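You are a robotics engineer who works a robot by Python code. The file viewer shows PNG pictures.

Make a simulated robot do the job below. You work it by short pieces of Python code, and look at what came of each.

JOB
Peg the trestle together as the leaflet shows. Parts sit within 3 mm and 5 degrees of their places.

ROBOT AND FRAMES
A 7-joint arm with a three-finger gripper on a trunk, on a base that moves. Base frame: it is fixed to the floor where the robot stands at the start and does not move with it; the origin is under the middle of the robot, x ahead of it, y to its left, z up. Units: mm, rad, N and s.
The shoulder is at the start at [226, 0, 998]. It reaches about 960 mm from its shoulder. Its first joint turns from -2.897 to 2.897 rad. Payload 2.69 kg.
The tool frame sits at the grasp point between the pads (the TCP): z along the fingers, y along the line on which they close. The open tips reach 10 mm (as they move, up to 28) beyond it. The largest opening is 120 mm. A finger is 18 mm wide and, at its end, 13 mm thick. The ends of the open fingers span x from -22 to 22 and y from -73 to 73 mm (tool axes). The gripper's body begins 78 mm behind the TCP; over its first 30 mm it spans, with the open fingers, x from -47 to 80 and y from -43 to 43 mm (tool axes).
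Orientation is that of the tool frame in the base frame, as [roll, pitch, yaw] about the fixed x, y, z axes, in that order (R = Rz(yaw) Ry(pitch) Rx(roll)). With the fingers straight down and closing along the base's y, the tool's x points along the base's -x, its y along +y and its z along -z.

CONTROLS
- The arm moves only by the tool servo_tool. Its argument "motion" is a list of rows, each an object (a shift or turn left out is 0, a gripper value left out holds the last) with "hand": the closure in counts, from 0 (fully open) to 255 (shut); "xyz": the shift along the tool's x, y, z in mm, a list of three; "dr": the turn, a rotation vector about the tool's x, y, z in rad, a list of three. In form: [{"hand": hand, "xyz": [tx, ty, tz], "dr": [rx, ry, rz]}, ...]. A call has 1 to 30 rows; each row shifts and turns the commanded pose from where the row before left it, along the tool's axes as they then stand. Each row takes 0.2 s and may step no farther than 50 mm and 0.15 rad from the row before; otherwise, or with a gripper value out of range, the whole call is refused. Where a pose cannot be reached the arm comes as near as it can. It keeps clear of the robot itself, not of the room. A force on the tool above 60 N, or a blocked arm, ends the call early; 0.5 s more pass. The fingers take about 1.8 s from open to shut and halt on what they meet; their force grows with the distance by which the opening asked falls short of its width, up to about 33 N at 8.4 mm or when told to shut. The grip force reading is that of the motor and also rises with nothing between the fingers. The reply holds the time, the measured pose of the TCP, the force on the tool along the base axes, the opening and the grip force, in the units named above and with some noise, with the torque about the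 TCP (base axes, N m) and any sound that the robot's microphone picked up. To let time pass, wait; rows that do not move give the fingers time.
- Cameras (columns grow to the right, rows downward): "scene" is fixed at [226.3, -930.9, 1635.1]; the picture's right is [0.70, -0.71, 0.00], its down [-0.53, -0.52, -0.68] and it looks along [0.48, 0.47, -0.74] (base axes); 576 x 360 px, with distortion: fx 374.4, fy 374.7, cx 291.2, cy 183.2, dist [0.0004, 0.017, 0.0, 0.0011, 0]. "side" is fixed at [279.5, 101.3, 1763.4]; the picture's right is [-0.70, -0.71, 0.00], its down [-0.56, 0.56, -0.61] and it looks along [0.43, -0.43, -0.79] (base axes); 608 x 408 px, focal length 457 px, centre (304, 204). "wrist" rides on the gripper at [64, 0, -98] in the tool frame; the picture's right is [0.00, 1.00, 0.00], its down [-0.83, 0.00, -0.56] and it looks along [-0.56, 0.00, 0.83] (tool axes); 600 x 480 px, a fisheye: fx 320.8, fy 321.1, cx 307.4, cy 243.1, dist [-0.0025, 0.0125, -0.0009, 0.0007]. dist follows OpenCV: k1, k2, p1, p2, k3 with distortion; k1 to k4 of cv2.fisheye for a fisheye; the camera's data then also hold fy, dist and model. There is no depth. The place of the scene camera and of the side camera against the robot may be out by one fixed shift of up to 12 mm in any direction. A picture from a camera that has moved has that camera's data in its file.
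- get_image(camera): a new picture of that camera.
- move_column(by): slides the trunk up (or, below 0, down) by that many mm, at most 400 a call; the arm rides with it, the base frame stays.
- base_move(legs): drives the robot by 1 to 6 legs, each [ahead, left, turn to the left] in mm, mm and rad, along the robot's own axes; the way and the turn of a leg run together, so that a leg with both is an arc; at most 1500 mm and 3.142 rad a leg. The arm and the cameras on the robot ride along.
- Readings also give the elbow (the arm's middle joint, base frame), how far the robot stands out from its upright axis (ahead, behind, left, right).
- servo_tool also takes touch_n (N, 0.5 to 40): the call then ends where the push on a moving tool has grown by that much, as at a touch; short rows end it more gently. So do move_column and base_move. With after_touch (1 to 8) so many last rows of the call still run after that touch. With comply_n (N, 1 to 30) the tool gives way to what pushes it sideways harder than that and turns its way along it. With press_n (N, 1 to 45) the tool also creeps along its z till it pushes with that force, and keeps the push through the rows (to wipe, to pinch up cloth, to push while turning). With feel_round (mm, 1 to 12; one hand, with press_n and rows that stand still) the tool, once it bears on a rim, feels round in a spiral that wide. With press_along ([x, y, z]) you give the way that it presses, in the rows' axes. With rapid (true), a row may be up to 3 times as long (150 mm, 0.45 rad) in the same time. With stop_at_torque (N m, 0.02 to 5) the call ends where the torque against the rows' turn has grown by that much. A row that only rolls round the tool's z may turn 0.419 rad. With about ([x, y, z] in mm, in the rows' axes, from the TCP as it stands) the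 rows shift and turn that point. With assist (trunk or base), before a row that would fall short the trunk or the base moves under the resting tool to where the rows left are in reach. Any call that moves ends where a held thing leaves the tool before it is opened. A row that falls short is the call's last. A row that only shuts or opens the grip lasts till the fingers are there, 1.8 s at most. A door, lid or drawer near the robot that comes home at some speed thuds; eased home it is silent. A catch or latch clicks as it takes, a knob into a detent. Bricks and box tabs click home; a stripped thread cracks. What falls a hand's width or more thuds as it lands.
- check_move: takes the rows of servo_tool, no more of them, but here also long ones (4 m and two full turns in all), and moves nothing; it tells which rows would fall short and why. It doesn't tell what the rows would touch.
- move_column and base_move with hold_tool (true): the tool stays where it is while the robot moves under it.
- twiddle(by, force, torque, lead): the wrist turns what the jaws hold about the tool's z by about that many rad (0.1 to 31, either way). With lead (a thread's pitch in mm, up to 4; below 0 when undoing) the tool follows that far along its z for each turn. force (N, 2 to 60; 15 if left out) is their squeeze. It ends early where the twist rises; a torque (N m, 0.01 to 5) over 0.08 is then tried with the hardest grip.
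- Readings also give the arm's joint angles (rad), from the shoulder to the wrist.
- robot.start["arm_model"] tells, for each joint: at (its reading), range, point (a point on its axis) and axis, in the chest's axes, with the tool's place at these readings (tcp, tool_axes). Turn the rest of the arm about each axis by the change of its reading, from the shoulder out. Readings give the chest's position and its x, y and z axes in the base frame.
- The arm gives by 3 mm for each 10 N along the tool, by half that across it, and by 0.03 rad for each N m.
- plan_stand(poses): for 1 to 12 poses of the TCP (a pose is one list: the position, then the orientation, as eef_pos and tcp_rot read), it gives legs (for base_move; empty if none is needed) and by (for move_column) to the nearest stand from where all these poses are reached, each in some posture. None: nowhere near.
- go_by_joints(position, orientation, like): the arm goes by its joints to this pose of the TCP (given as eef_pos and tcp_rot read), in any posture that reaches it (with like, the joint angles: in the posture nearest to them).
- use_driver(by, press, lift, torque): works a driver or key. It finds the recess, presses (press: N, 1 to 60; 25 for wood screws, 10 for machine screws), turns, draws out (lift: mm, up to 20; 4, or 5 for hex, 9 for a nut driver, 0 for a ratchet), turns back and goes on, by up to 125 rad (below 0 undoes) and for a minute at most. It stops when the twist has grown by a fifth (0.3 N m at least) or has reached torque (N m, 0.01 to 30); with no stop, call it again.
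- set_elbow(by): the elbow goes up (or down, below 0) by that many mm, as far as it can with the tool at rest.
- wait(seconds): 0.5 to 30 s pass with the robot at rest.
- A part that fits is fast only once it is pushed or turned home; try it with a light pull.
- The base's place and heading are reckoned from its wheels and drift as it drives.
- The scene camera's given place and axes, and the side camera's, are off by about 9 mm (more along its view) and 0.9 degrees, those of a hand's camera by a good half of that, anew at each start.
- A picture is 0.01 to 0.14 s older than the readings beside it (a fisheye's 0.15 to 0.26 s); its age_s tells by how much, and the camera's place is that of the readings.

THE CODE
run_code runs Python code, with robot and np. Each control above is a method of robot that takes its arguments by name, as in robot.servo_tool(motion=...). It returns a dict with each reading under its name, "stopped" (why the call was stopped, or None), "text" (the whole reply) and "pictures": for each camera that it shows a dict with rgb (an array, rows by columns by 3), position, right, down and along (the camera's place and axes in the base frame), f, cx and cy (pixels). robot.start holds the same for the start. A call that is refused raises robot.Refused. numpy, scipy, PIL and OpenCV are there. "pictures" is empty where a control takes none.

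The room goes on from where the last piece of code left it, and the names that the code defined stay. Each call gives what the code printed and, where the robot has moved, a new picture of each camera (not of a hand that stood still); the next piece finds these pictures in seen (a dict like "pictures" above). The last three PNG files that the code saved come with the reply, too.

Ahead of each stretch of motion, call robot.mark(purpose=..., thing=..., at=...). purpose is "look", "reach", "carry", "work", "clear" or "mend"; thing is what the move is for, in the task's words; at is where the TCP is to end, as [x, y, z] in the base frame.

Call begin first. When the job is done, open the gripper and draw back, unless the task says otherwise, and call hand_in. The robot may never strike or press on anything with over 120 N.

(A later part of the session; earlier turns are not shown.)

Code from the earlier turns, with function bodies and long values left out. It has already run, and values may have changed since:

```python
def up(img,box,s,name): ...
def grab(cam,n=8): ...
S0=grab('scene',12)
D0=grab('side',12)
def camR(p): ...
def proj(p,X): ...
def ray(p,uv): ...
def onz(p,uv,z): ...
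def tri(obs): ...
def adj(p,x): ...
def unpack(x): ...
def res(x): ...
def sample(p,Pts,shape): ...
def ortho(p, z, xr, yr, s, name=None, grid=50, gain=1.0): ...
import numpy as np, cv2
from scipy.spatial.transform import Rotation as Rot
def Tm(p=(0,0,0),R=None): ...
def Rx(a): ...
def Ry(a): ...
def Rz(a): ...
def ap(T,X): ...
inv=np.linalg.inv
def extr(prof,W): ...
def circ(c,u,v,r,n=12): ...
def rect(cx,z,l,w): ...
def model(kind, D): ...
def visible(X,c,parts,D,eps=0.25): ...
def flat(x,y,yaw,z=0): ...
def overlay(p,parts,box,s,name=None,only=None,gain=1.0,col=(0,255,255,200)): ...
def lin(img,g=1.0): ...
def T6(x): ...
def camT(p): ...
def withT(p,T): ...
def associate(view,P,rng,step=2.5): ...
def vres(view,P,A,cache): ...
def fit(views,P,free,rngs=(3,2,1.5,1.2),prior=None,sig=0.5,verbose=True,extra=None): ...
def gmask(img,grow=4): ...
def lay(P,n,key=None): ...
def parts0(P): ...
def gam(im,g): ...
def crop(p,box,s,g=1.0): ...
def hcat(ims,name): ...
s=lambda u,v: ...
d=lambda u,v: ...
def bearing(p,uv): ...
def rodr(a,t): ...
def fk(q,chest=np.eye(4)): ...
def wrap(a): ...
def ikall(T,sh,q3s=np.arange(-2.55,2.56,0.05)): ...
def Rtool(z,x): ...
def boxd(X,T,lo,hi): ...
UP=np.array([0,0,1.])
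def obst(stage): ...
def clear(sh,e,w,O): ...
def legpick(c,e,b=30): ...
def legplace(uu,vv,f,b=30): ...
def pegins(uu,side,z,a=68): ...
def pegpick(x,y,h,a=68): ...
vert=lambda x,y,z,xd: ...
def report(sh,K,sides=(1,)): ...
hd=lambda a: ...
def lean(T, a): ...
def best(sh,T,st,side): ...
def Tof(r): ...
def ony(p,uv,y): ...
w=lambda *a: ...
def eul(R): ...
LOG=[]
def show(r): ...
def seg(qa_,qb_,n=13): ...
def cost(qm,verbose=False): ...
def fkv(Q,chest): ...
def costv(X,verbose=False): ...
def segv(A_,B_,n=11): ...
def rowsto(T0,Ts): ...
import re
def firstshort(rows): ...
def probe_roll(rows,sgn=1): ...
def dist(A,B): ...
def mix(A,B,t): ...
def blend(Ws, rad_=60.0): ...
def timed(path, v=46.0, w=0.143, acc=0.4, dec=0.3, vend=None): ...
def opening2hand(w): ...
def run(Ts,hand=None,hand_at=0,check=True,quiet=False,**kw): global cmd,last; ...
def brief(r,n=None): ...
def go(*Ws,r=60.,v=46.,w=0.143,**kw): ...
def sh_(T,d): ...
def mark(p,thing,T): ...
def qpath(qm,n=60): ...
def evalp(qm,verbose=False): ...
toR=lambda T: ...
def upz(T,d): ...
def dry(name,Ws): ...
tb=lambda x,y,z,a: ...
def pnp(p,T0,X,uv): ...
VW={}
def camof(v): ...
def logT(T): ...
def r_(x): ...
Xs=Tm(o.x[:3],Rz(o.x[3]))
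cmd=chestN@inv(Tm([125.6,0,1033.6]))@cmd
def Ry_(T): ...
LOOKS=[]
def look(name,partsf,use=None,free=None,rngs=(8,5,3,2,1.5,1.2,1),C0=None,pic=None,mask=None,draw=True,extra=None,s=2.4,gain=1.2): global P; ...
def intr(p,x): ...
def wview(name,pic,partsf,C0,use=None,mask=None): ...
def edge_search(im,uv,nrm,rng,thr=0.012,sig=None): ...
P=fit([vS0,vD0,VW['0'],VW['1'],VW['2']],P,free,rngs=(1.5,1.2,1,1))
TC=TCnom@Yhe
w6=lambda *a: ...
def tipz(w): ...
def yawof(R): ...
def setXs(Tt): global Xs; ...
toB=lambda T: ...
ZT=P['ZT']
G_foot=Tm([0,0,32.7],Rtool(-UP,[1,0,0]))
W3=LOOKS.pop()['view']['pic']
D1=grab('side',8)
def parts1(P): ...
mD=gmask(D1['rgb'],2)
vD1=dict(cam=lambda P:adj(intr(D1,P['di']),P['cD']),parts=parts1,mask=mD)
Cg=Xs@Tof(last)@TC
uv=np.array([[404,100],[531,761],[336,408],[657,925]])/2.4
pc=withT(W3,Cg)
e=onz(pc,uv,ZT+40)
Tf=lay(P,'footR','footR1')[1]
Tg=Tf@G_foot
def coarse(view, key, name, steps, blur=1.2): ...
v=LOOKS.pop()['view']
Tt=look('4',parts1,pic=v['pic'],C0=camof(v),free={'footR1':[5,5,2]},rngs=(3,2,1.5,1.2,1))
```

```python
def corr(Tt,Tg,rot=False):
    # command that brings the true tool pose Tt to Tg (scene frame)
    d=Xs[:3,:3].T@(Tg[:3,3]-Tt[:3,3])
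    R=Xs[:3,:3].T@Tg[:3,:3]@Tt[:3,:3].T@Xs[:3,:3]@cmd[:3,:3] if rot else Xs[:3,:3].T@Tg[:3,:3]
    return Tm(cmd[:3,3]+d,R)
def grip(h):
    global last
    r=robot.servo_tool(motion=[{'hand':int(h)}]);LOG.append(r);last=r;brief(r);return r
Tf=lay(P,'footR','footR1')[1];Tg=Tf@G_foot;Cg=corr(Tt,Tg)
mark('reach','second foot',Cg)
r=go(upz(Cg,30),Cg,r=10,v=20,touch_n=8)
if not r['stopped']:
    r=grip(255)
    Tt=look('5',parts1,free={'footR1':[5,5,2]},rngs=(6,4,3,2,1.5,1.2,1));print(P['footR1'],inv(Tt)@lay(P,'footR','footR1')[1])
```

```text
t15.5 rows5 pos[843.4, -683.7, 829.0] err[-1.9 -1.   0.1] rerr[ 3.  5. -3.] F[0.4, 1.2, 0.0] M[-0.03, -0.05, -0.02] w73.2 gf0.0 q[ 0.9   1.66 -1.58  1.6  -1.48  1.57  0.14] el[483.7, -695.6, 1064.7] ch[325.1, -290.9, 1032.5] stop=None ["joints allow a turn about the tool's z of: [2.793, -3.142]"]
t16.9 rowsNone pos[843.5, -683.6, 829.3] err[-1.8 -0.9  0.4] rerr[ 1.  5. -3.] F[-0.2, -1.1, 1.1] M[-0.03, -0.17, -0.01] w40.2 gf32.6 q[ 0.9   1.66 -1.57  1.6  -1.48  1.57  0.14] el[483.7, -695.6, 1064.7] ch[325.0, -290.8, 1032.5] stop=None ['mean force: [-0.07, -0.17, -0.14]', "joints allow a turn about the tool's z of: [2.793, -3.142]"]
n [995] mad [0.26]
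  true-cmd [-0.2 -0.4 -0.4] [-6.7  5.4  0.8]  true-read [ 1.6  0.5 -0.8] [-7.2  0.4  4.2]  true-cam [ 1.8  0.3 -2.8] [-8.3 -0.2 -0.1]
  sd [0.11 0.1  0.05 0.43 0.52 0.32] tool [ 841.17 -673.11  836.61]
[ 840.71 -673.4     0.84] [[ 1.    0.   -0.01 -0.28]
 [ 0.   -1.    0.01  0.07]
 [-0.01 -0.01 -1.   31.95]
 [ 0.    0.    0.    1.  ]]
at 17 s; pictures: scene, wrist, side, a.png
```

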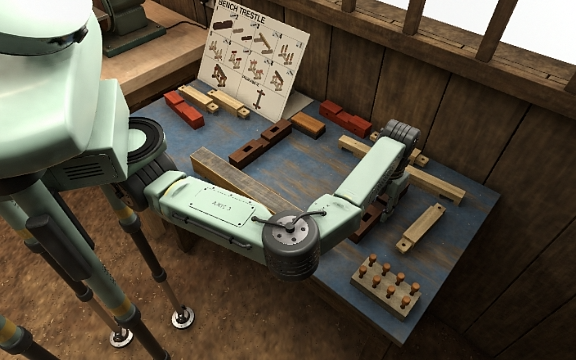

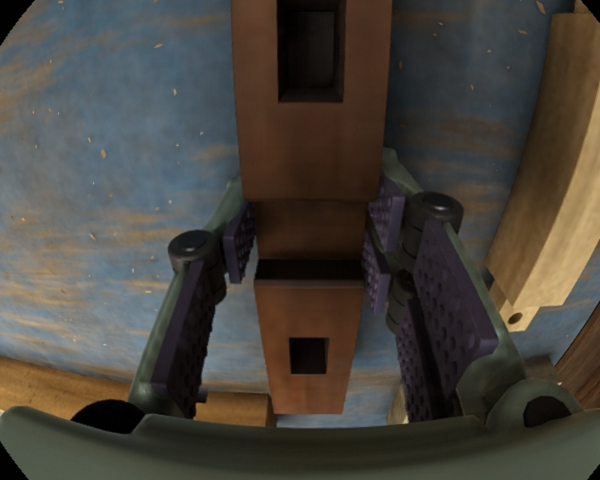

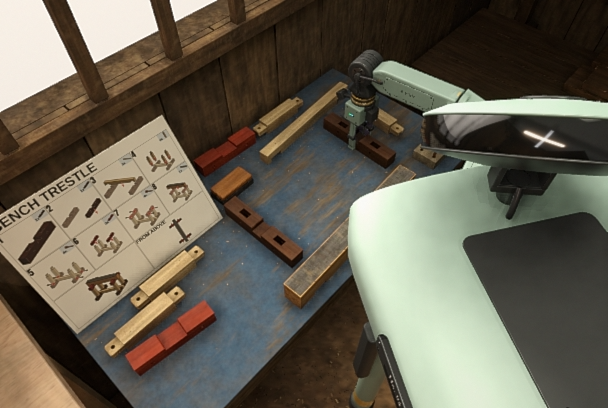

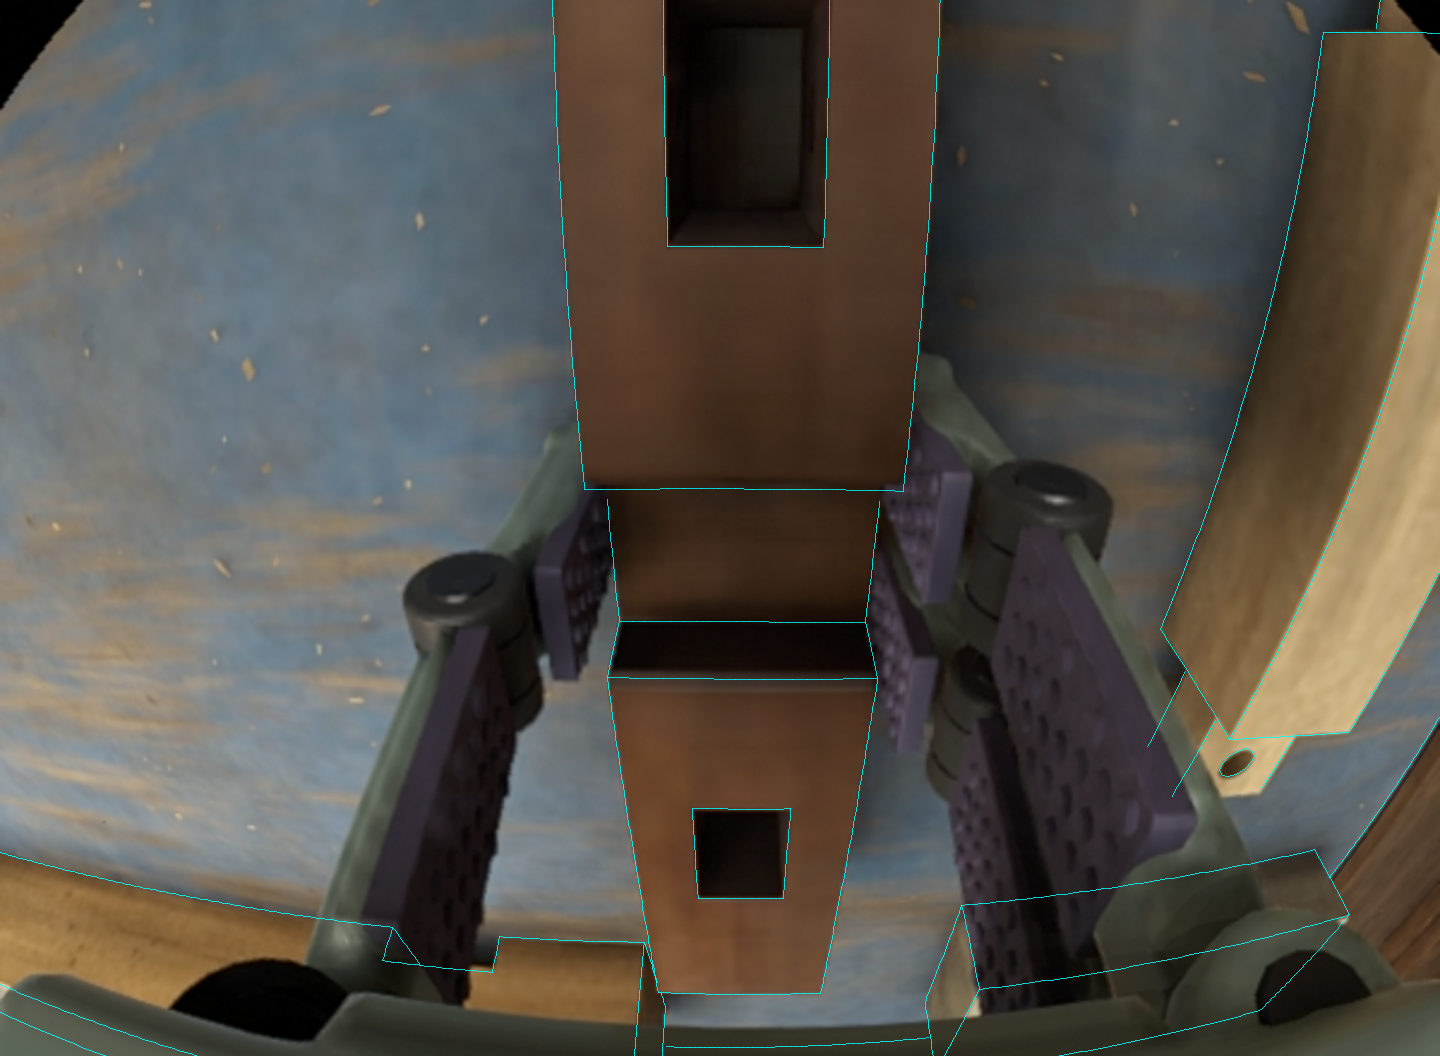

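```python
Hf=inv(Tt)@lay(P,'footR','footR1')[1]
TfL=lay(P,'footL')[1];Tft=TfL@Tm([0,-320,0])
def delta(Tnow,Tgoal,base=None):
    # command that applies the scene-frame move Tnow->Tgoal to the tool
    return inv(Xs)@Tgoal@inv(Tnow)@Xs@(cmd if base is None else base)
Cg=delta(lay(P,'footR','footR1')[1],Tft)
mark('carry','second foot',Cg)
r=go(upz(cmd,12),upz(Cg,12),upz(Cg,4),r=10,v=30)
P['hF']=np.zeros(6);Tpred=upz(Tft,4)
def parts2(P):
    p=parts0(P);p['footR']=('foot',Tpred@T6(P['hF']));return p
Tt=look('6',parts2,free={'hF':[3,3,3,.02,.02,.02]},rngs=(5,3,2,1.5,1.2,1));print(P['hF']*[1,1,1,1e3,1e3,1e3])
def fixedviews(partsf,n=6,boxesD=(),boxesS=()):
    out=[]
    for nm,ci,cx,bx in(('scene','si','cS',boxesS),('side','di','cD',boxesD)):
        pic=grab(nm,n);m=gmask(pic['rgb'],2)
        hsv=cv2.cvtColor(pic['rgb'],cv2.COLOR_RGB2HSV)
        if nm=='side':m[95:,420:]=True;m[190:,345:]=True
        for x0,y0,x1,y1 in bx:m[y0:y1,x0:x1]=True
        pic=dict(pic);base={'scene':S0,'side':D0}[nm]
        for k in('position','right','down','along'):pic[k]=base[k]
        m|=armmask(adj(intr(pic,P[ci]),P[cx]))
        out.append(dict(cam=(lambda P,pic=pic,ci=ci,cx=cx:adj(intr(pic,P[ci]),P[cx])),parts=partsf,mask=m,pic=pic))
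    return out
def chestT(r):return Tm(r['chest position'],Rot.from_matrix(np.array(r['chest axes']).T).as_matrix())
def armmask(cam):
    T,O,A=fk(np.array(last['joint angles']),Xs@chestT(last));h,w_=cam['rgb'].shape[:2];m=np.zeros((h,w_),np.uint8);wd=last['grip_width']/2
    segs=[(O[1],O[3],72),(O[3],O[5],62),(O[5],ap(T,[0,0,-105]),55),(ap(T,[40,0,-125]),ap(T,[66,0,-100]),24)]
    for x,sg in((0,-1),(13,1),(-13,1)):segs+=[(ap(T,[x,sg*(wd+7),18]),ap(T,[x,sg*(wd+12),-25]),13),(ap(T,[x,sg*(wd+12),-25]),ap(T,[x,sg*25,-85]),14)]
    for a,b,rr in segs:
        for t in np.linspace(0,1,25):
            X=a+t*(b-a);u=proj(cam,X)[0];z=(X-cam['position'])@cam['along']
            if z>50:cv2.circle(m,(int(u[0]),int(u[1])),int(rr*cam['f']/z)+1,1,-1)
    return m>0
fS,fD=fixedviews(parts2)
Pq=fit([fS,fD],P,{'hF':[3,3,0,0,0,.02],'footL0':[3,3,1]},rngs=(2,1.5,1,1));print(Pq['hF']*[1,1,1,1e3,1e3,1e3],Pq['footL0'],fit.sd)
overlay(fD['cam'](Pq),parts2(Pq),(180,60,450,300),5,'b.png',gain=1.3)
```

```text
t18.5 rows6 pos[818.5, -592.1, 833.4] err[-0.6  1.1  0.5] rerr[-1.  7. -7.] F[0.1, -0.4, -2.1] M[0.02, -0.01, 0.0] w40.2 gf32.5 q[ 0.92  1.66 -1.55  1.88 -1.47  1.57  0.38] el[473.7, -698.9, 1068.5] ch[325.2, -291.0, 1033.0] stop=None ["joints allow a turn about the tool's z of: [2.793, -3.316]"]
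n [740] mad [0.19]
  true-cmd [ 0.7 -1.6  2.1] [-5.1  6.9 -7.7]  true-read [ 1.4 -2.7  1.6] [-4.2 -0.1 -0.6]  true-cam [ 2.4 -1.9 -0.8] [-3.8 -0.5 -3.5]
  sd [0.32 0.39 0.24 1.7  1.   0.53] tool [ 814.61 -585.16  843.15]
[ 0.85 -1.1   2.6   2.9   0.79 -8.86]
n [987, 1332] mad [0.11, 0.1]
[-0.81  1.86  2.6   2.9   0.79 -7.48] [ 799.79 -264.55    2.49] {'hF': array([0.32, 0.2 , 0.  ]), 'footL0': array([0.2 , 0.11, 0.09])}
at 18 s; pictures: scene, wrist, side, a.png, b.png
```

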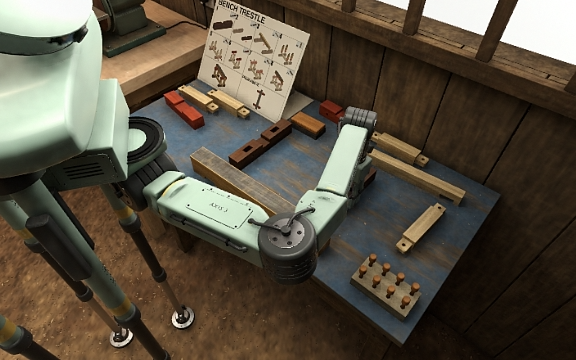

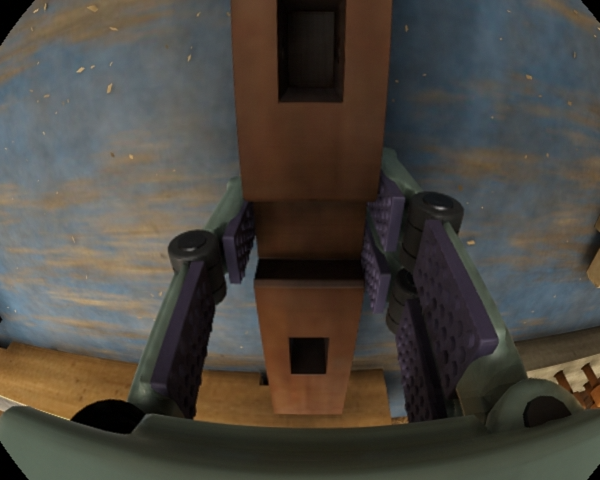

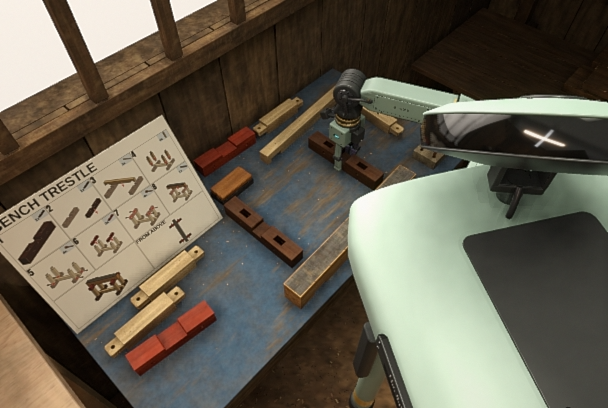

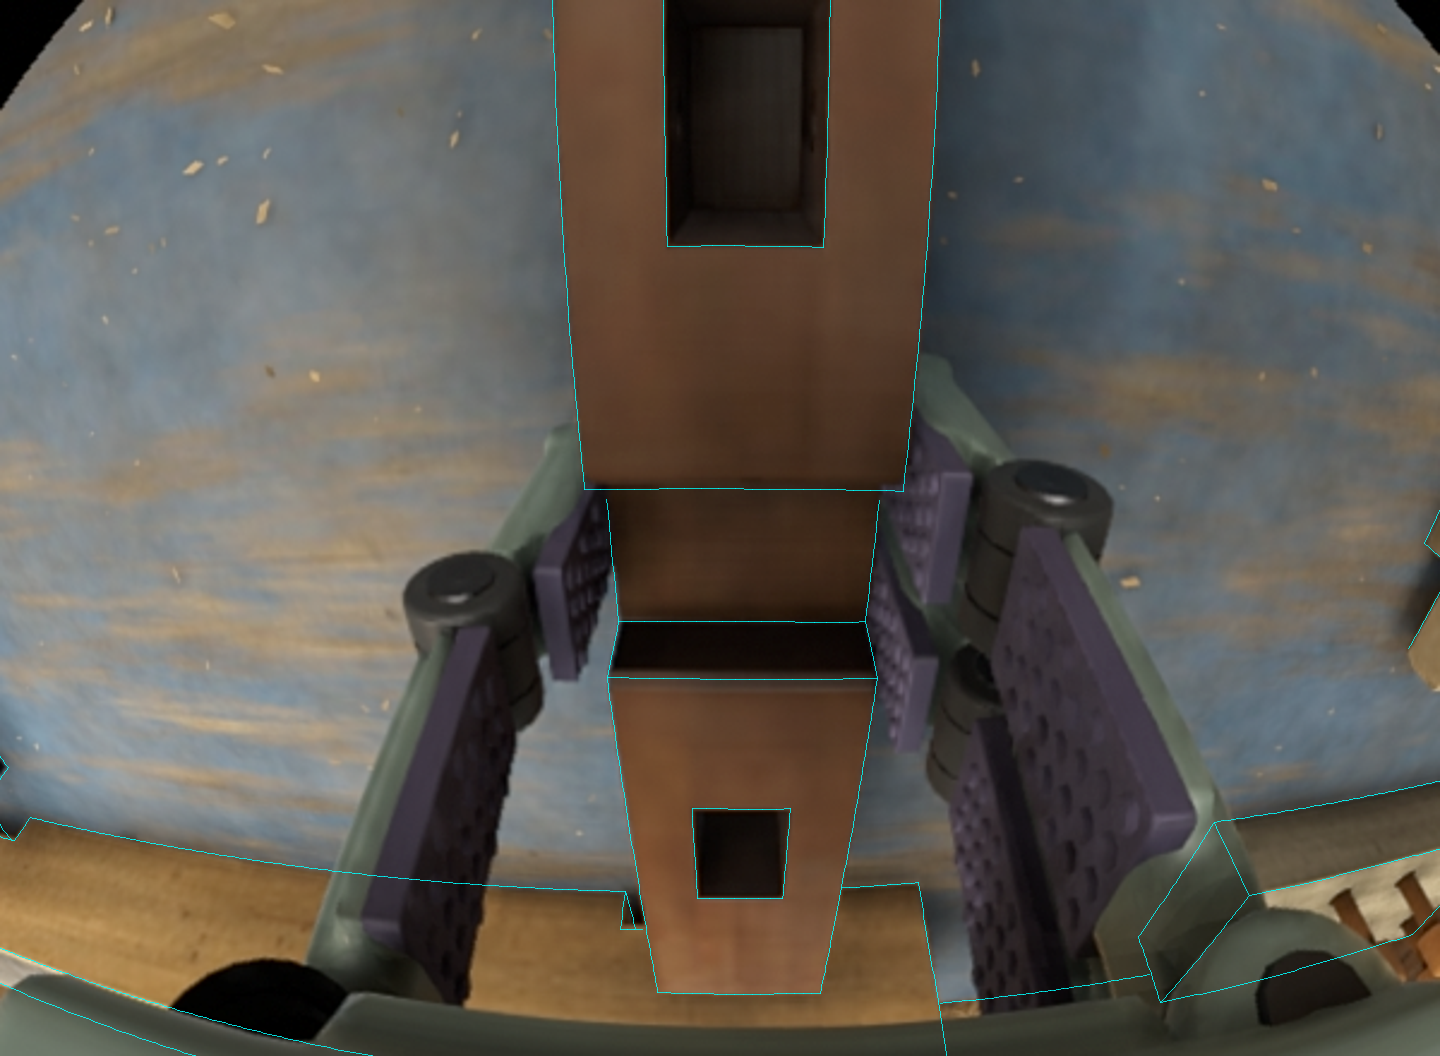

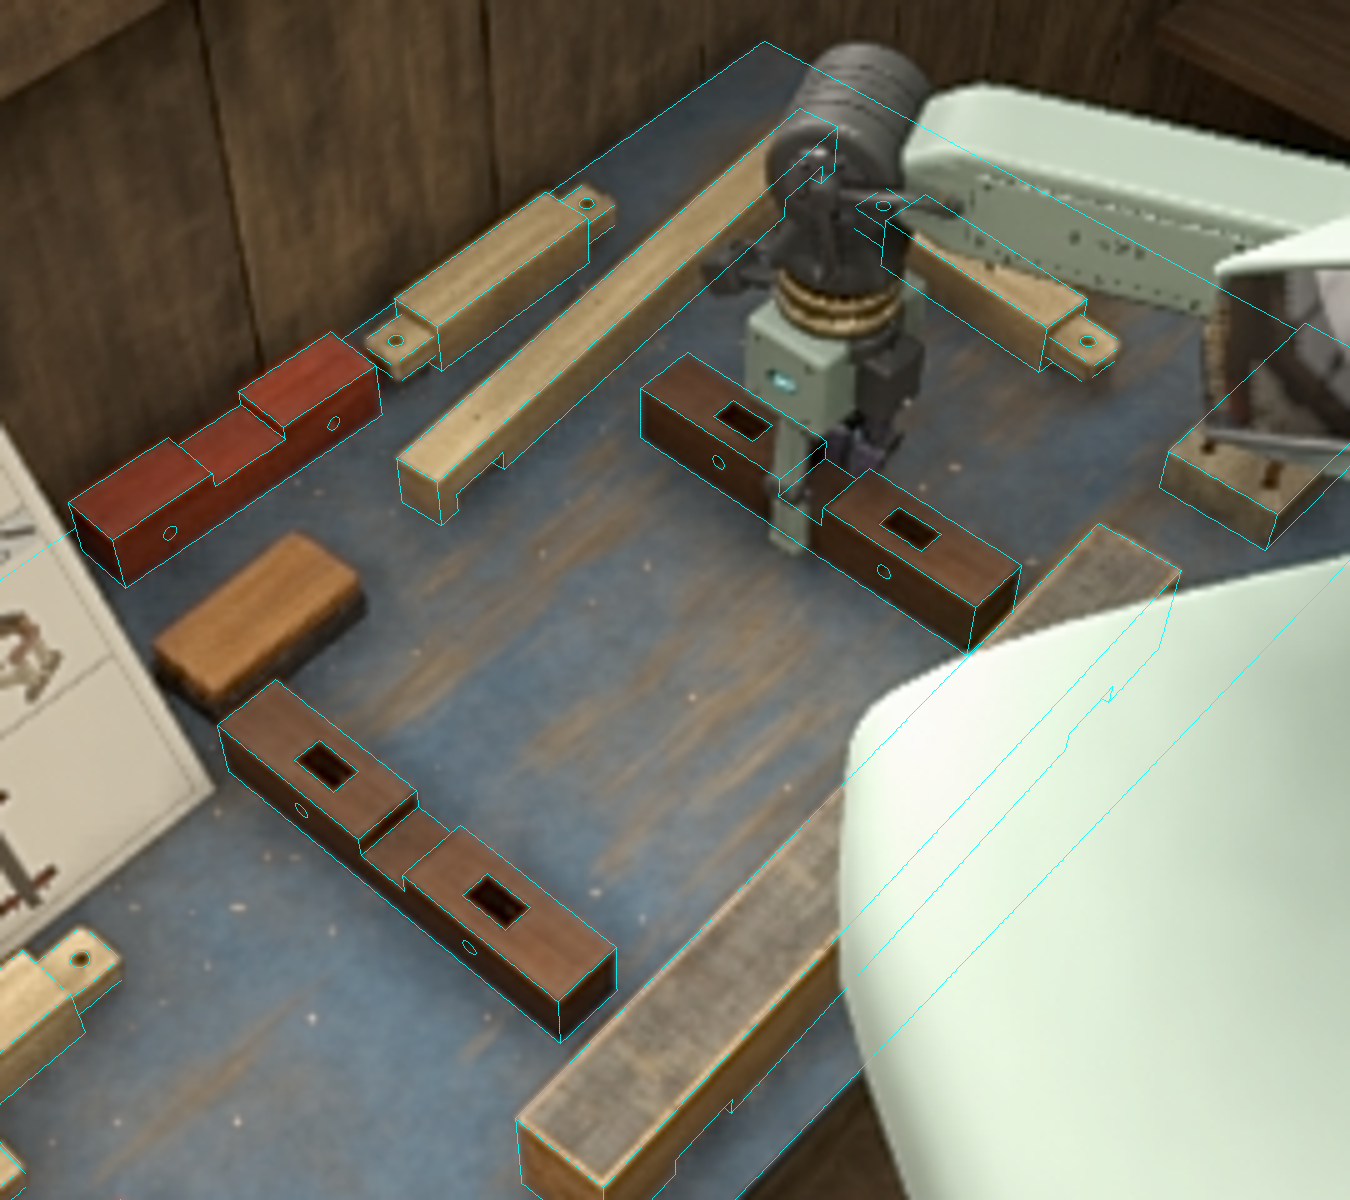

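```python
P=fit([VW['6'],fS,fD],P,{'hF':[3,3,3,.02,.02,.02],'v6':[3,3,3,.01,.01,.01]},rngs=(2,1.5,1,1));print(P['hF']*[1,1,1,1e3,1e3,1e3],fit.sd)
Tt=camof(VW['6'])@inv(TC);print(Tt[:3,3]-(Xs@cmd)[:3,3]);LOOKS[-1]['C']=camof(VW['6'])
Tnow=parts2(P)['footR'][1];a=yawof(Tnow)
Tn=Tm([Tnow[0,3],Tnow[1,3],Tft[2,3]+4],Rz(a));Cg=delta(Tn,Tft)
r=go(upz(Cg,2.5),upz(Cg,-5),r=0,v=8,touch_n=4)
```

```text
n [720, 989, 1333] mad [0.19, 0.12, 0.11]
[-0.35  0.3   1.44 -3.17  2.85  0.36] {'hF': array([0.19, 0.18, 0.19, 0.  , 0.  , 0.  ]), 'v6': array([0.27, 0.36, 0.19, 0.  , 0.  , 0.  ])}
[-0.45 -0.1   0.98]
t19.8 rows4 pos[819.1, -593.9, 830.0] err[0. 0. 0.] rerr[0. 0. 0.] F[-0.2, -0.5, -2.4] M[0.01, 0.01, -0.02] w40.2 gf32.7 q[ 0.92  1.66 -1.56  1.88 -1.48  1.57  0.37] el[473.9, -698.2, 1066.3] ch[325.1, -290.9, 1033.0] stop=stopped in row 4: the force on the tool changed by as much as was asked; the commanded pose now lies on the row's line, as far along as the tool got ["joints allow a turn about the tool's z of: [2.793, -3.316]", "stopped in row 4: the force on the tool changed by as much as was asked; the commanded pose now lies on the row's line, as far along as the tool got"]
at 20 s; pictures: scene, wrist, side
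```

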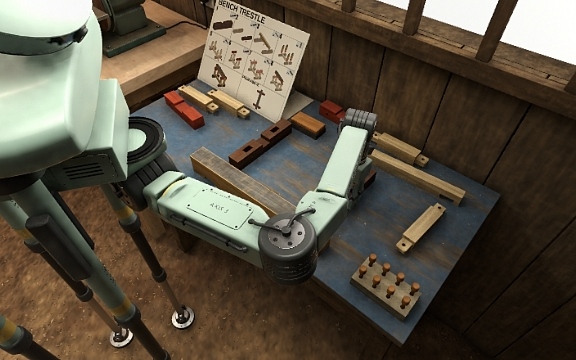

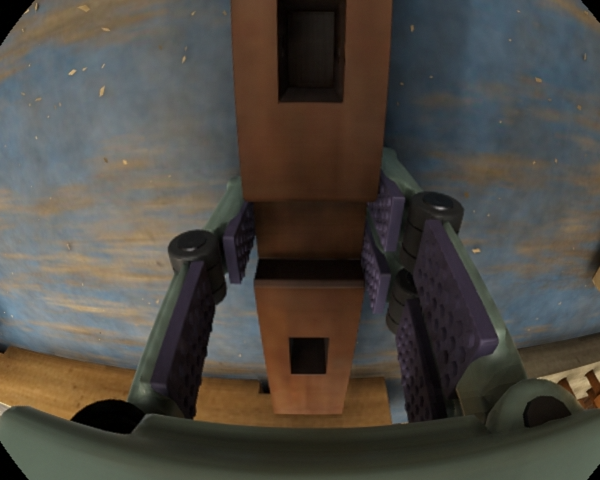

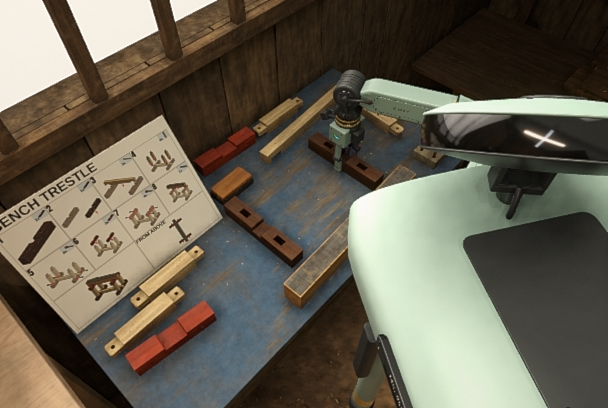

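```python
def run(Ts,hand=None,hand_at=0,check=True,quiet=False,**kw):
    global cmd,last
    rows=rowsto(cmd,Ts)
    if hand is not None:rows[min(hand_at,len(rows)-1) if hand_at>=0 else max(0,len(rows)+hand_at)]['hand']=int(hand)
    if check:
        k=int(np.ceil(len(Ts)/30));t=robot.check_move(motion=rowsto(cmd,Ts[::-1][::k][::-1]))['text']
        if 'every row' not in t:raise RuntimeError(t)
    k=int(np.ceil(len(rows)/30));m=int(np.ceil(len(rows)/k));A=[cmd.copy()]+list(Ts)
    for i in range(0,len(rows),m):
        r=robot.servo_tool(motion=rows[i:i+m],**kw);LOG.append(r);last=r
        if r['stopped']:
            mm=re.search(r'in row (\d+)',r['stopped'])
            if mm and "on the row's line" in r['stopped']:
                j=i+int(mm.group(1));a,b=A[j-1],A[j];dv=b[:3,3]-a[:3,3];t=(np.array(r['eef_pos'])-a[:3,3])@dv/max(dv@dv,1e-9)
                cmd=Tm(a[:3,3]+t*dv,mix(a,b,float(np.clip(t,0,1)))[:3,:3])
            else:cmd=Tof(r)
            break
        cmd=Ts[min(i+m,len(rows))-1].copy()
        if kw.get('press_n') or kw.get('comply_n'):cmd=Tm(r['eef_pos'],cmd[:3,:3])
    if not quiet:brief(r,len(rows))
    return r
def brief(r,n=None):
    d=Tof(r);e=d[:3,3]-cmd[:3,3];er=Rot.from_matrix(d[:3,:3]@cmd[:3,:3].T).as_rotvec()*1000
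    extra=[l for l in r['text'].split('\n') if not l.startswith(('time_s','eef_pos','tcp_rot','contact_force','ft_torque','grip_','joint ang','joints allow','elbow','trunk','robot x','stands','chest','stopped in'))]
    print(f"t{r['time_s']} rows{n} pos{r['eef_pos']} err{e.round(1)} rerr{er.round(0)} F{r['contact_force']} M{r['ft_torque']} w{r['grip_width']} gf{r['grip_force']} q{np.round(r['joint angles'],2)} el{r['elbow']} stop={(r['stopped'] or '')[:110]}",extra)
cmd=Tm([Cg[0,3],Cg[1,3],830.0],Cg[:3,:3]);print(Cg[:3,3])
Tpred=upz(Tft,0.5);P['hF']=np.zeros(6)
Tt=look('7',parts2,free={'hF':[3,3,.5,.003,.003,.02]},rngs=(4,3,2,1.5,1.2,1),draw=False);print(P['hF']*[1,1,1,1e3,1e3,1e3])
fS,fD=fixedviews(parts2)
P=fit([VW['7'],fS,fD],P,{'hF':[3,3,.5,.003,.003,.02],'v7':[3,3,3,.01,.01,.01]},rngs=(2,1.5,1,1),prior={'hF':np.zeros(6)});print(P['hF']*[1,1,1,1e3,1e3,1e3],fit.sd)
Pq=fit([fS,fD],P,{'hF':[3,3,0,0,0,.02],'footL0':[3,3,1]},rngs=(2,1.5,1,1));print(Pq['hF']*[1,1,1,1e3,1e3,1e3],Pq['footL0'],P['footL0'])
```

```text
[ 819.48 -593.47  828.9 ]
n [713] mad [0.18]
  true-cmd [ 1.2 -0.7 -1.2] [-4.8  5.4 -4.3]  true-read [ 1.6 -0.2 -1.2] [-3.9 -1.5  1.4]  true-cam [ 1.6 -1.6 -2.2] [-4.1 -3.6 -1.2]
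  sd [0.34 0.37 0.27 1.58 1.09 0.57] tool [ 815.47 -584.48  836.96]
[ 1.78 -0.53 -0.05  1.29 -1.2  -6.17]
n [714, 995, 1326] mad [0.19, 0.11, 0.1]
[ 1.45 -0.76 -0.32  1.28 -0.63 -7.02] {'hF': array([0.18, 0.16, 0.2 , 0.  , 0.  , 0.  ]), 'v7': array([0.23, 0.31, 0.21, 0.  , 0.  , 0.  ])}
n [995, 1328] mad [0.11, 0.09]
[ 1.01 -0.83 -0.32  1.28 -0.63 -4.92] [ 799.77 -264.56    2.5 ] [ 799.77 -264.56    2.42]
at 20 s; pictures: none, as the robot has not moved
```

```python
Tn=Tft@Tm([1.25,-0.8,1.0],Rz(-0.006));Cg=delta(Tn,Tft)
r=run([Cg,Cg])
def footcheck(nm):
    global P,Tpred
    Tpred=Tft.copy();P['hF']=np.zeros(6)
    Tt=look(nm,parts2,free={'hF':[3,3,.3,.002,.002,.02]},rngs=(4,3,2,1.5,1.2,1),draw=False);print(P['hF']*[1,1,1,1e3,1e3,1e3])
    fS,fD=fixedviews(parts2)
    P=fit([VW[nm],fS,fD],P,{'hF':[3,3,.3,.002,.002,.02],'v'+nm:[3,3,3,.01,.01,.01]},rngs=(2,1.5,1,1),prior={'hF':np.zeros(6)});print(P['hF']*[1,1,1,1e3,1e3,1e3])
    Pq=fit([fS,fD],P,{'hF':[3,3,0,0,0,.02],'footL0':[3,3,1]},rngs=(2,1.5,1,1));print(Pq['hF']*[1,1,1,1e3,1e3,1e3],Pq['footL0'])
footcheck('8')
```

```text
t20.2 rows2 pos[816.2, -593.4, 829.7] err[-2.  -0.7  0.7] rerr[ 1.  5. -3.] F[0.2, 0.4, -2.6] M[0.01, -0.15, -0.05] w40.2 gf32.4 q[ 0.93  1.66 -1.55  1.89 -1.48  1.56  0.37] el[474.0, -698.9, 1066.1] stop= []
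n [702] mad [0.19]
  true-cmd [ 2.2 -1.  -0.6] [-5.4  6.1 -6.4]  true-read [ 4.2 -0.3 -1.3] [-6.8  1.  -3.6]  true-cam [ 3.8 -0.8 -2.1] [-4.7  0.3 -7.4]
  sd [0.42 0.35 0.29 1.35 1.38 0.71] tool [ 815.15 -584.07  836.54]
[ 1.47 -0.15  0.02  0.54 -0.44 -2.08]
n [705, 990, 1320] mad [0.19, 0.11, 0.1]
[ 0.55 -0.03 -0.27  0.25 -1.99 -0.02]
n [989, 1323] mad [0.11, 0.09]
[-0.18 -0.27 -0.27  0.25 -1.99  4.37] [ 799.79 -264.55    2.5 ]
at 20 s; pictures: scene, wrist, side
```

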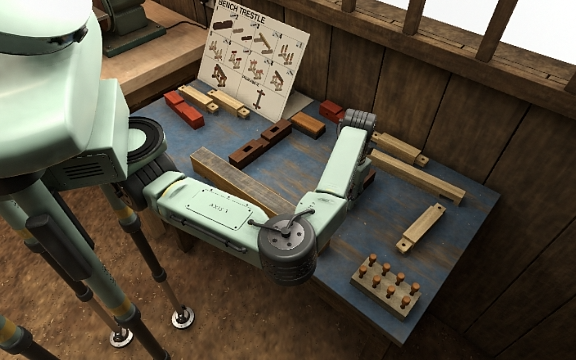

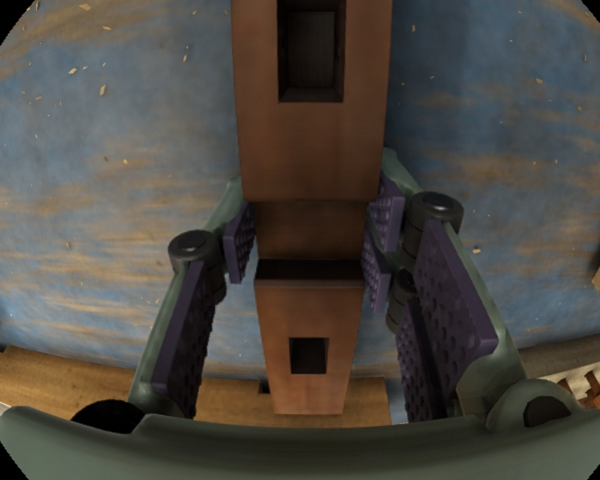

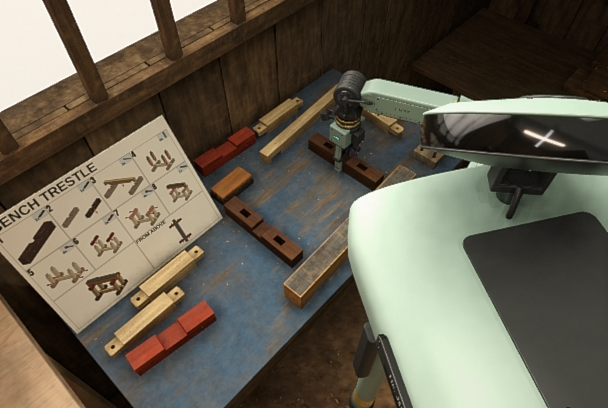

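```python
mark('clear','second foot',upz(cmd,45))
grip(125)
Ts_=lay(P,'str')[1];G_str=Tm([0,0,33.5],Rtool(-UP,[1,0,0]));Tg=Ts_@G_str
mark('reach','stretcher',toB(upz(Tg,48)))
r=go(upz(cmd,70),toB(upz(Tg,75)),toB(upz(Tg,48)),r=30)
P['footR1']=np.r_[Tft[:2,3],P['footL0'][2]]
Tt=look('9',parts1,free={'footR1':[2,2,1],'str0':[3,3,1]},rngs=(6,4,3,2,1.5,1.2,1));print(P['footR1'],P['str0'])
```

```text
t21.0 rowsNone pos[817.3, -592.9, 829.0] err[-0.9 -0.2  0. ] rerr[ 1.  5. -3.] F[-0.1, -0.6, -1.3] M[0.0, -0.03, -0.01] w60.7 gf0.0 q[ 0.93  1.66 -1.56  1.89 -1.48  1.56  0.37] el[472.4, -701.6, 1066.9] stop= ['mean force: [0.24, -0.01, -0.12]']
t24.7 rows16 pos[1010.1, -638.0, 879.0] err[-0.9  0.1  1. ] rerr[ 2.  2. -6.] F[-0.3, 0.1, 0.0] M[-0.02, 0.0, -0.02] w60.7 gf0.1 q[ 0.36  1.68 -1.52  0.94 -1.52  1.68 -1.66] el[653.7, -610.2, 1073.6] stop= []
n [1106] mad [0.15]
  true-cmd [-0.4 -0.9  0.2] [ 1.4 -0.1 -0. ]  true-read [ 0.6 -1.1 -0.7] [-0.4 -1.9  6.1]  true-cam [ 0.9 -1.6  0.9] [ 1.7 -4.   0.7]
  sd [0.1  0.18 0.15 0.56 0.46 0.37] tool [1006.04 -626.62  886.41]
[ 811.79 -583.85    2.74] [1006.34 -627.11   97.11]
at 25 s; pictures: scene, wrist, side, a.png
```

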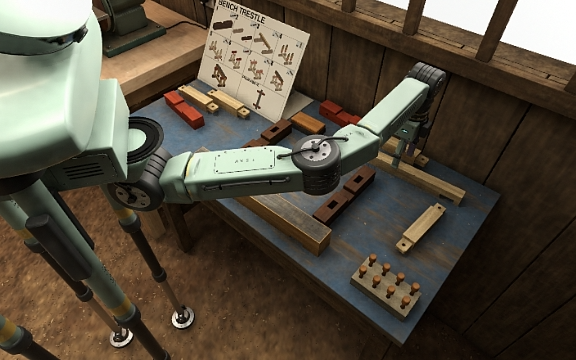

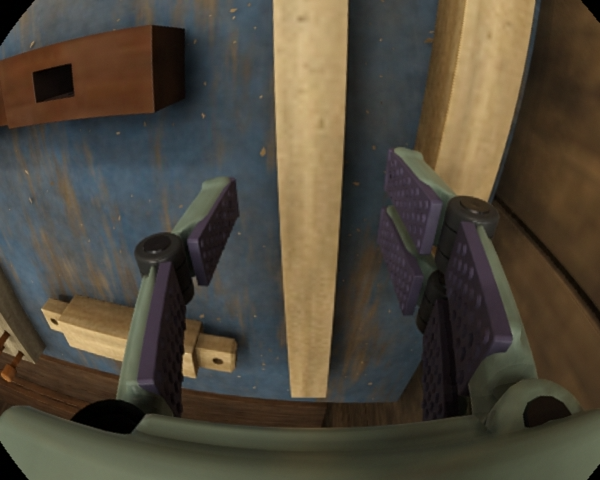

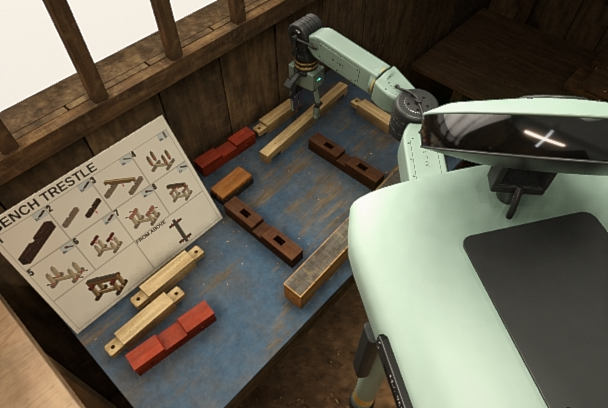

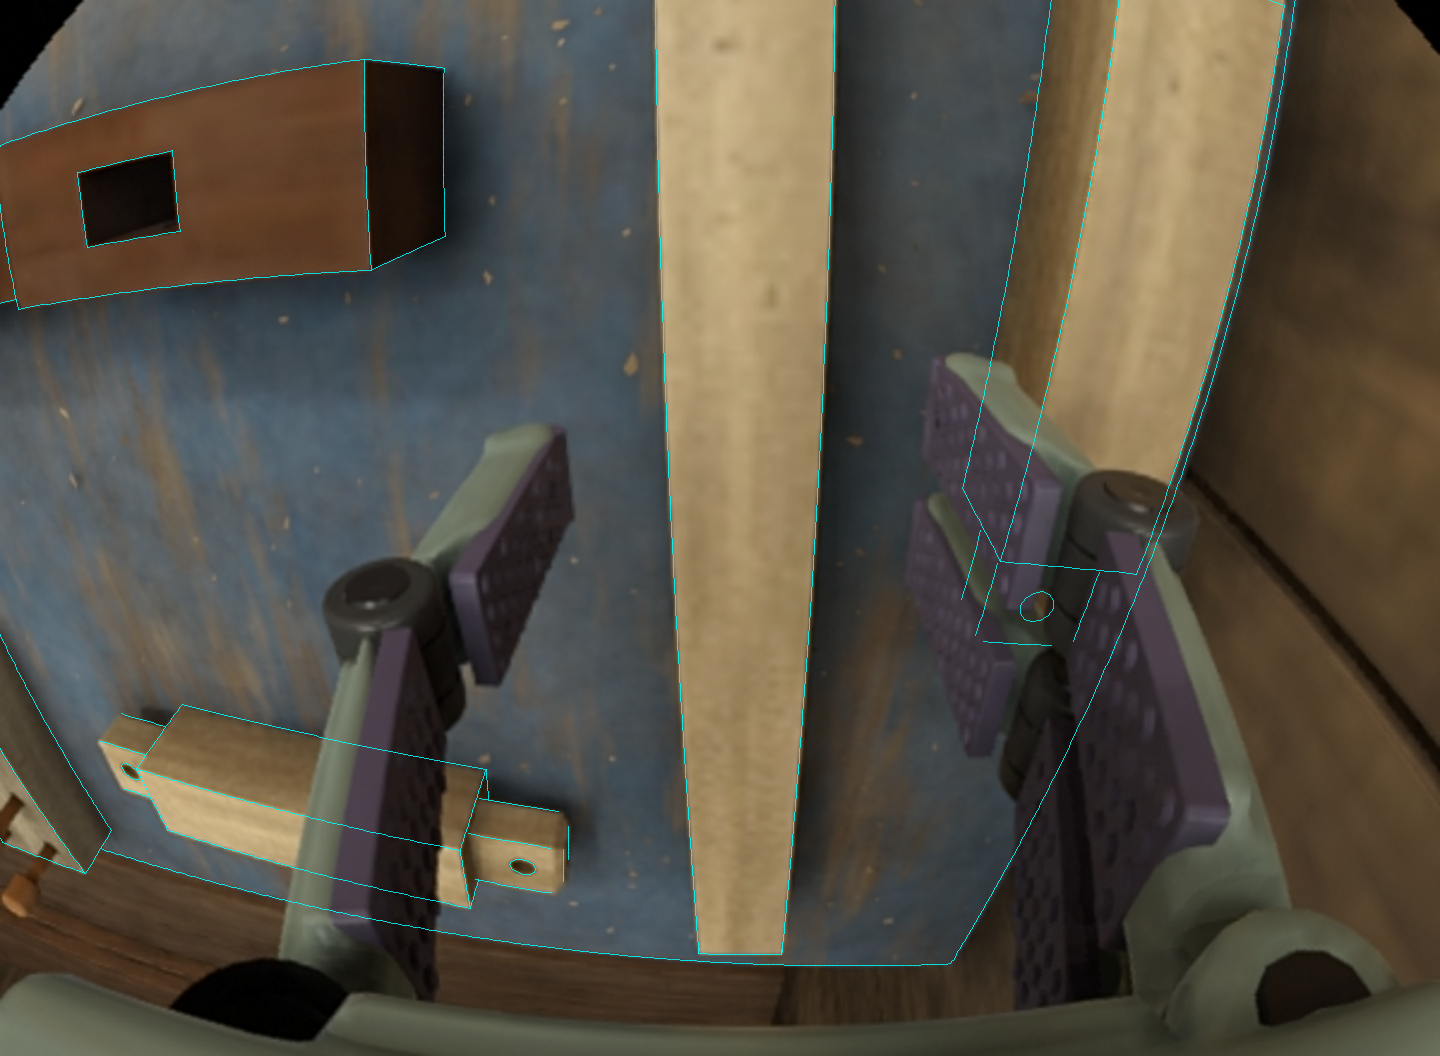

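```python
fS9,fD9=fixedviews(parts1)
Tg=lay(P,'str')[1]@G_str;Cg=corr(Tt,upz(Tg,0))
mark('reach','stretcher',Cg)
r=go(Cg,v=22,touch_n=8)
if not r['stopped']:
    r=grip(255)
    P['str1']=P['str0'].copy()
    def parts3(P):
        p=parts1(P);p['str']=lay(P,'str','str1');return p
    Tt=look('10',parts3,free={'str1':[3,1,2]},rngs=(6,4,3,2,1.5,1.2,1));print(P['str1'],inv(Tt)@lay(P,'str','str1')[1])
    fS10,fD10=fixedviews(parts3)
```

```text
t27.0 rows5 pos[1009.5, -639.2, 829.0] err[-1.8 -0.6 -0.8] rerr[ 2.  2. -7.] F[0.6, 0.4, 0.5] M[0.0, 0.0, 0.03] w60.7 gf0.1 q[ 0.38  1.61 -1.56  0.96 -1.54  1.61 -1.65] el[648.4, -612.2, 1048.2] stop= []
t27.9 rowsNone pos[1009.4, -639.3, 829.0] err[-1.9 -0.7 -0.8] rerr[-0.  3. -1.] F[0.3, 0.6, -1.0] M[0.01, -0.01, 0.03] w30.4 gf28.8 q[ 0.38  1.61 -1.56  0.96 -1.54  1.61 -1.66] el[648.4, -612.2, 1048.2] stop= ['mean force: [-0.08, -0.11, 0.13]']
n [884] mad [0.21]
  true-cmd [-0.5 -1.8 -1.8] [0.7 0.3 2.7]  true-read [ 1.4 -1.1 -1. ] [ 1.  -2.3  4.1]  true-cam [ 2.5 -1.3 -1.6] [ 0.2 -4.3 -2.5]
  sd [0.06 0.05 0.03 0.38 0.35 0.32] tool [1006.23 -627.94  836.1 ]
[1006.45 -627.93   97.06] [[ 1.    0.    0.   -0.05]
 [ 0.   -1.   -0.    0.22]
 [ 0.    0.   -1.   31.44]
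 [ 0.    0.    0.    1.  ]]
at 28 s; pictures: scene, wrist, side, a.png
```

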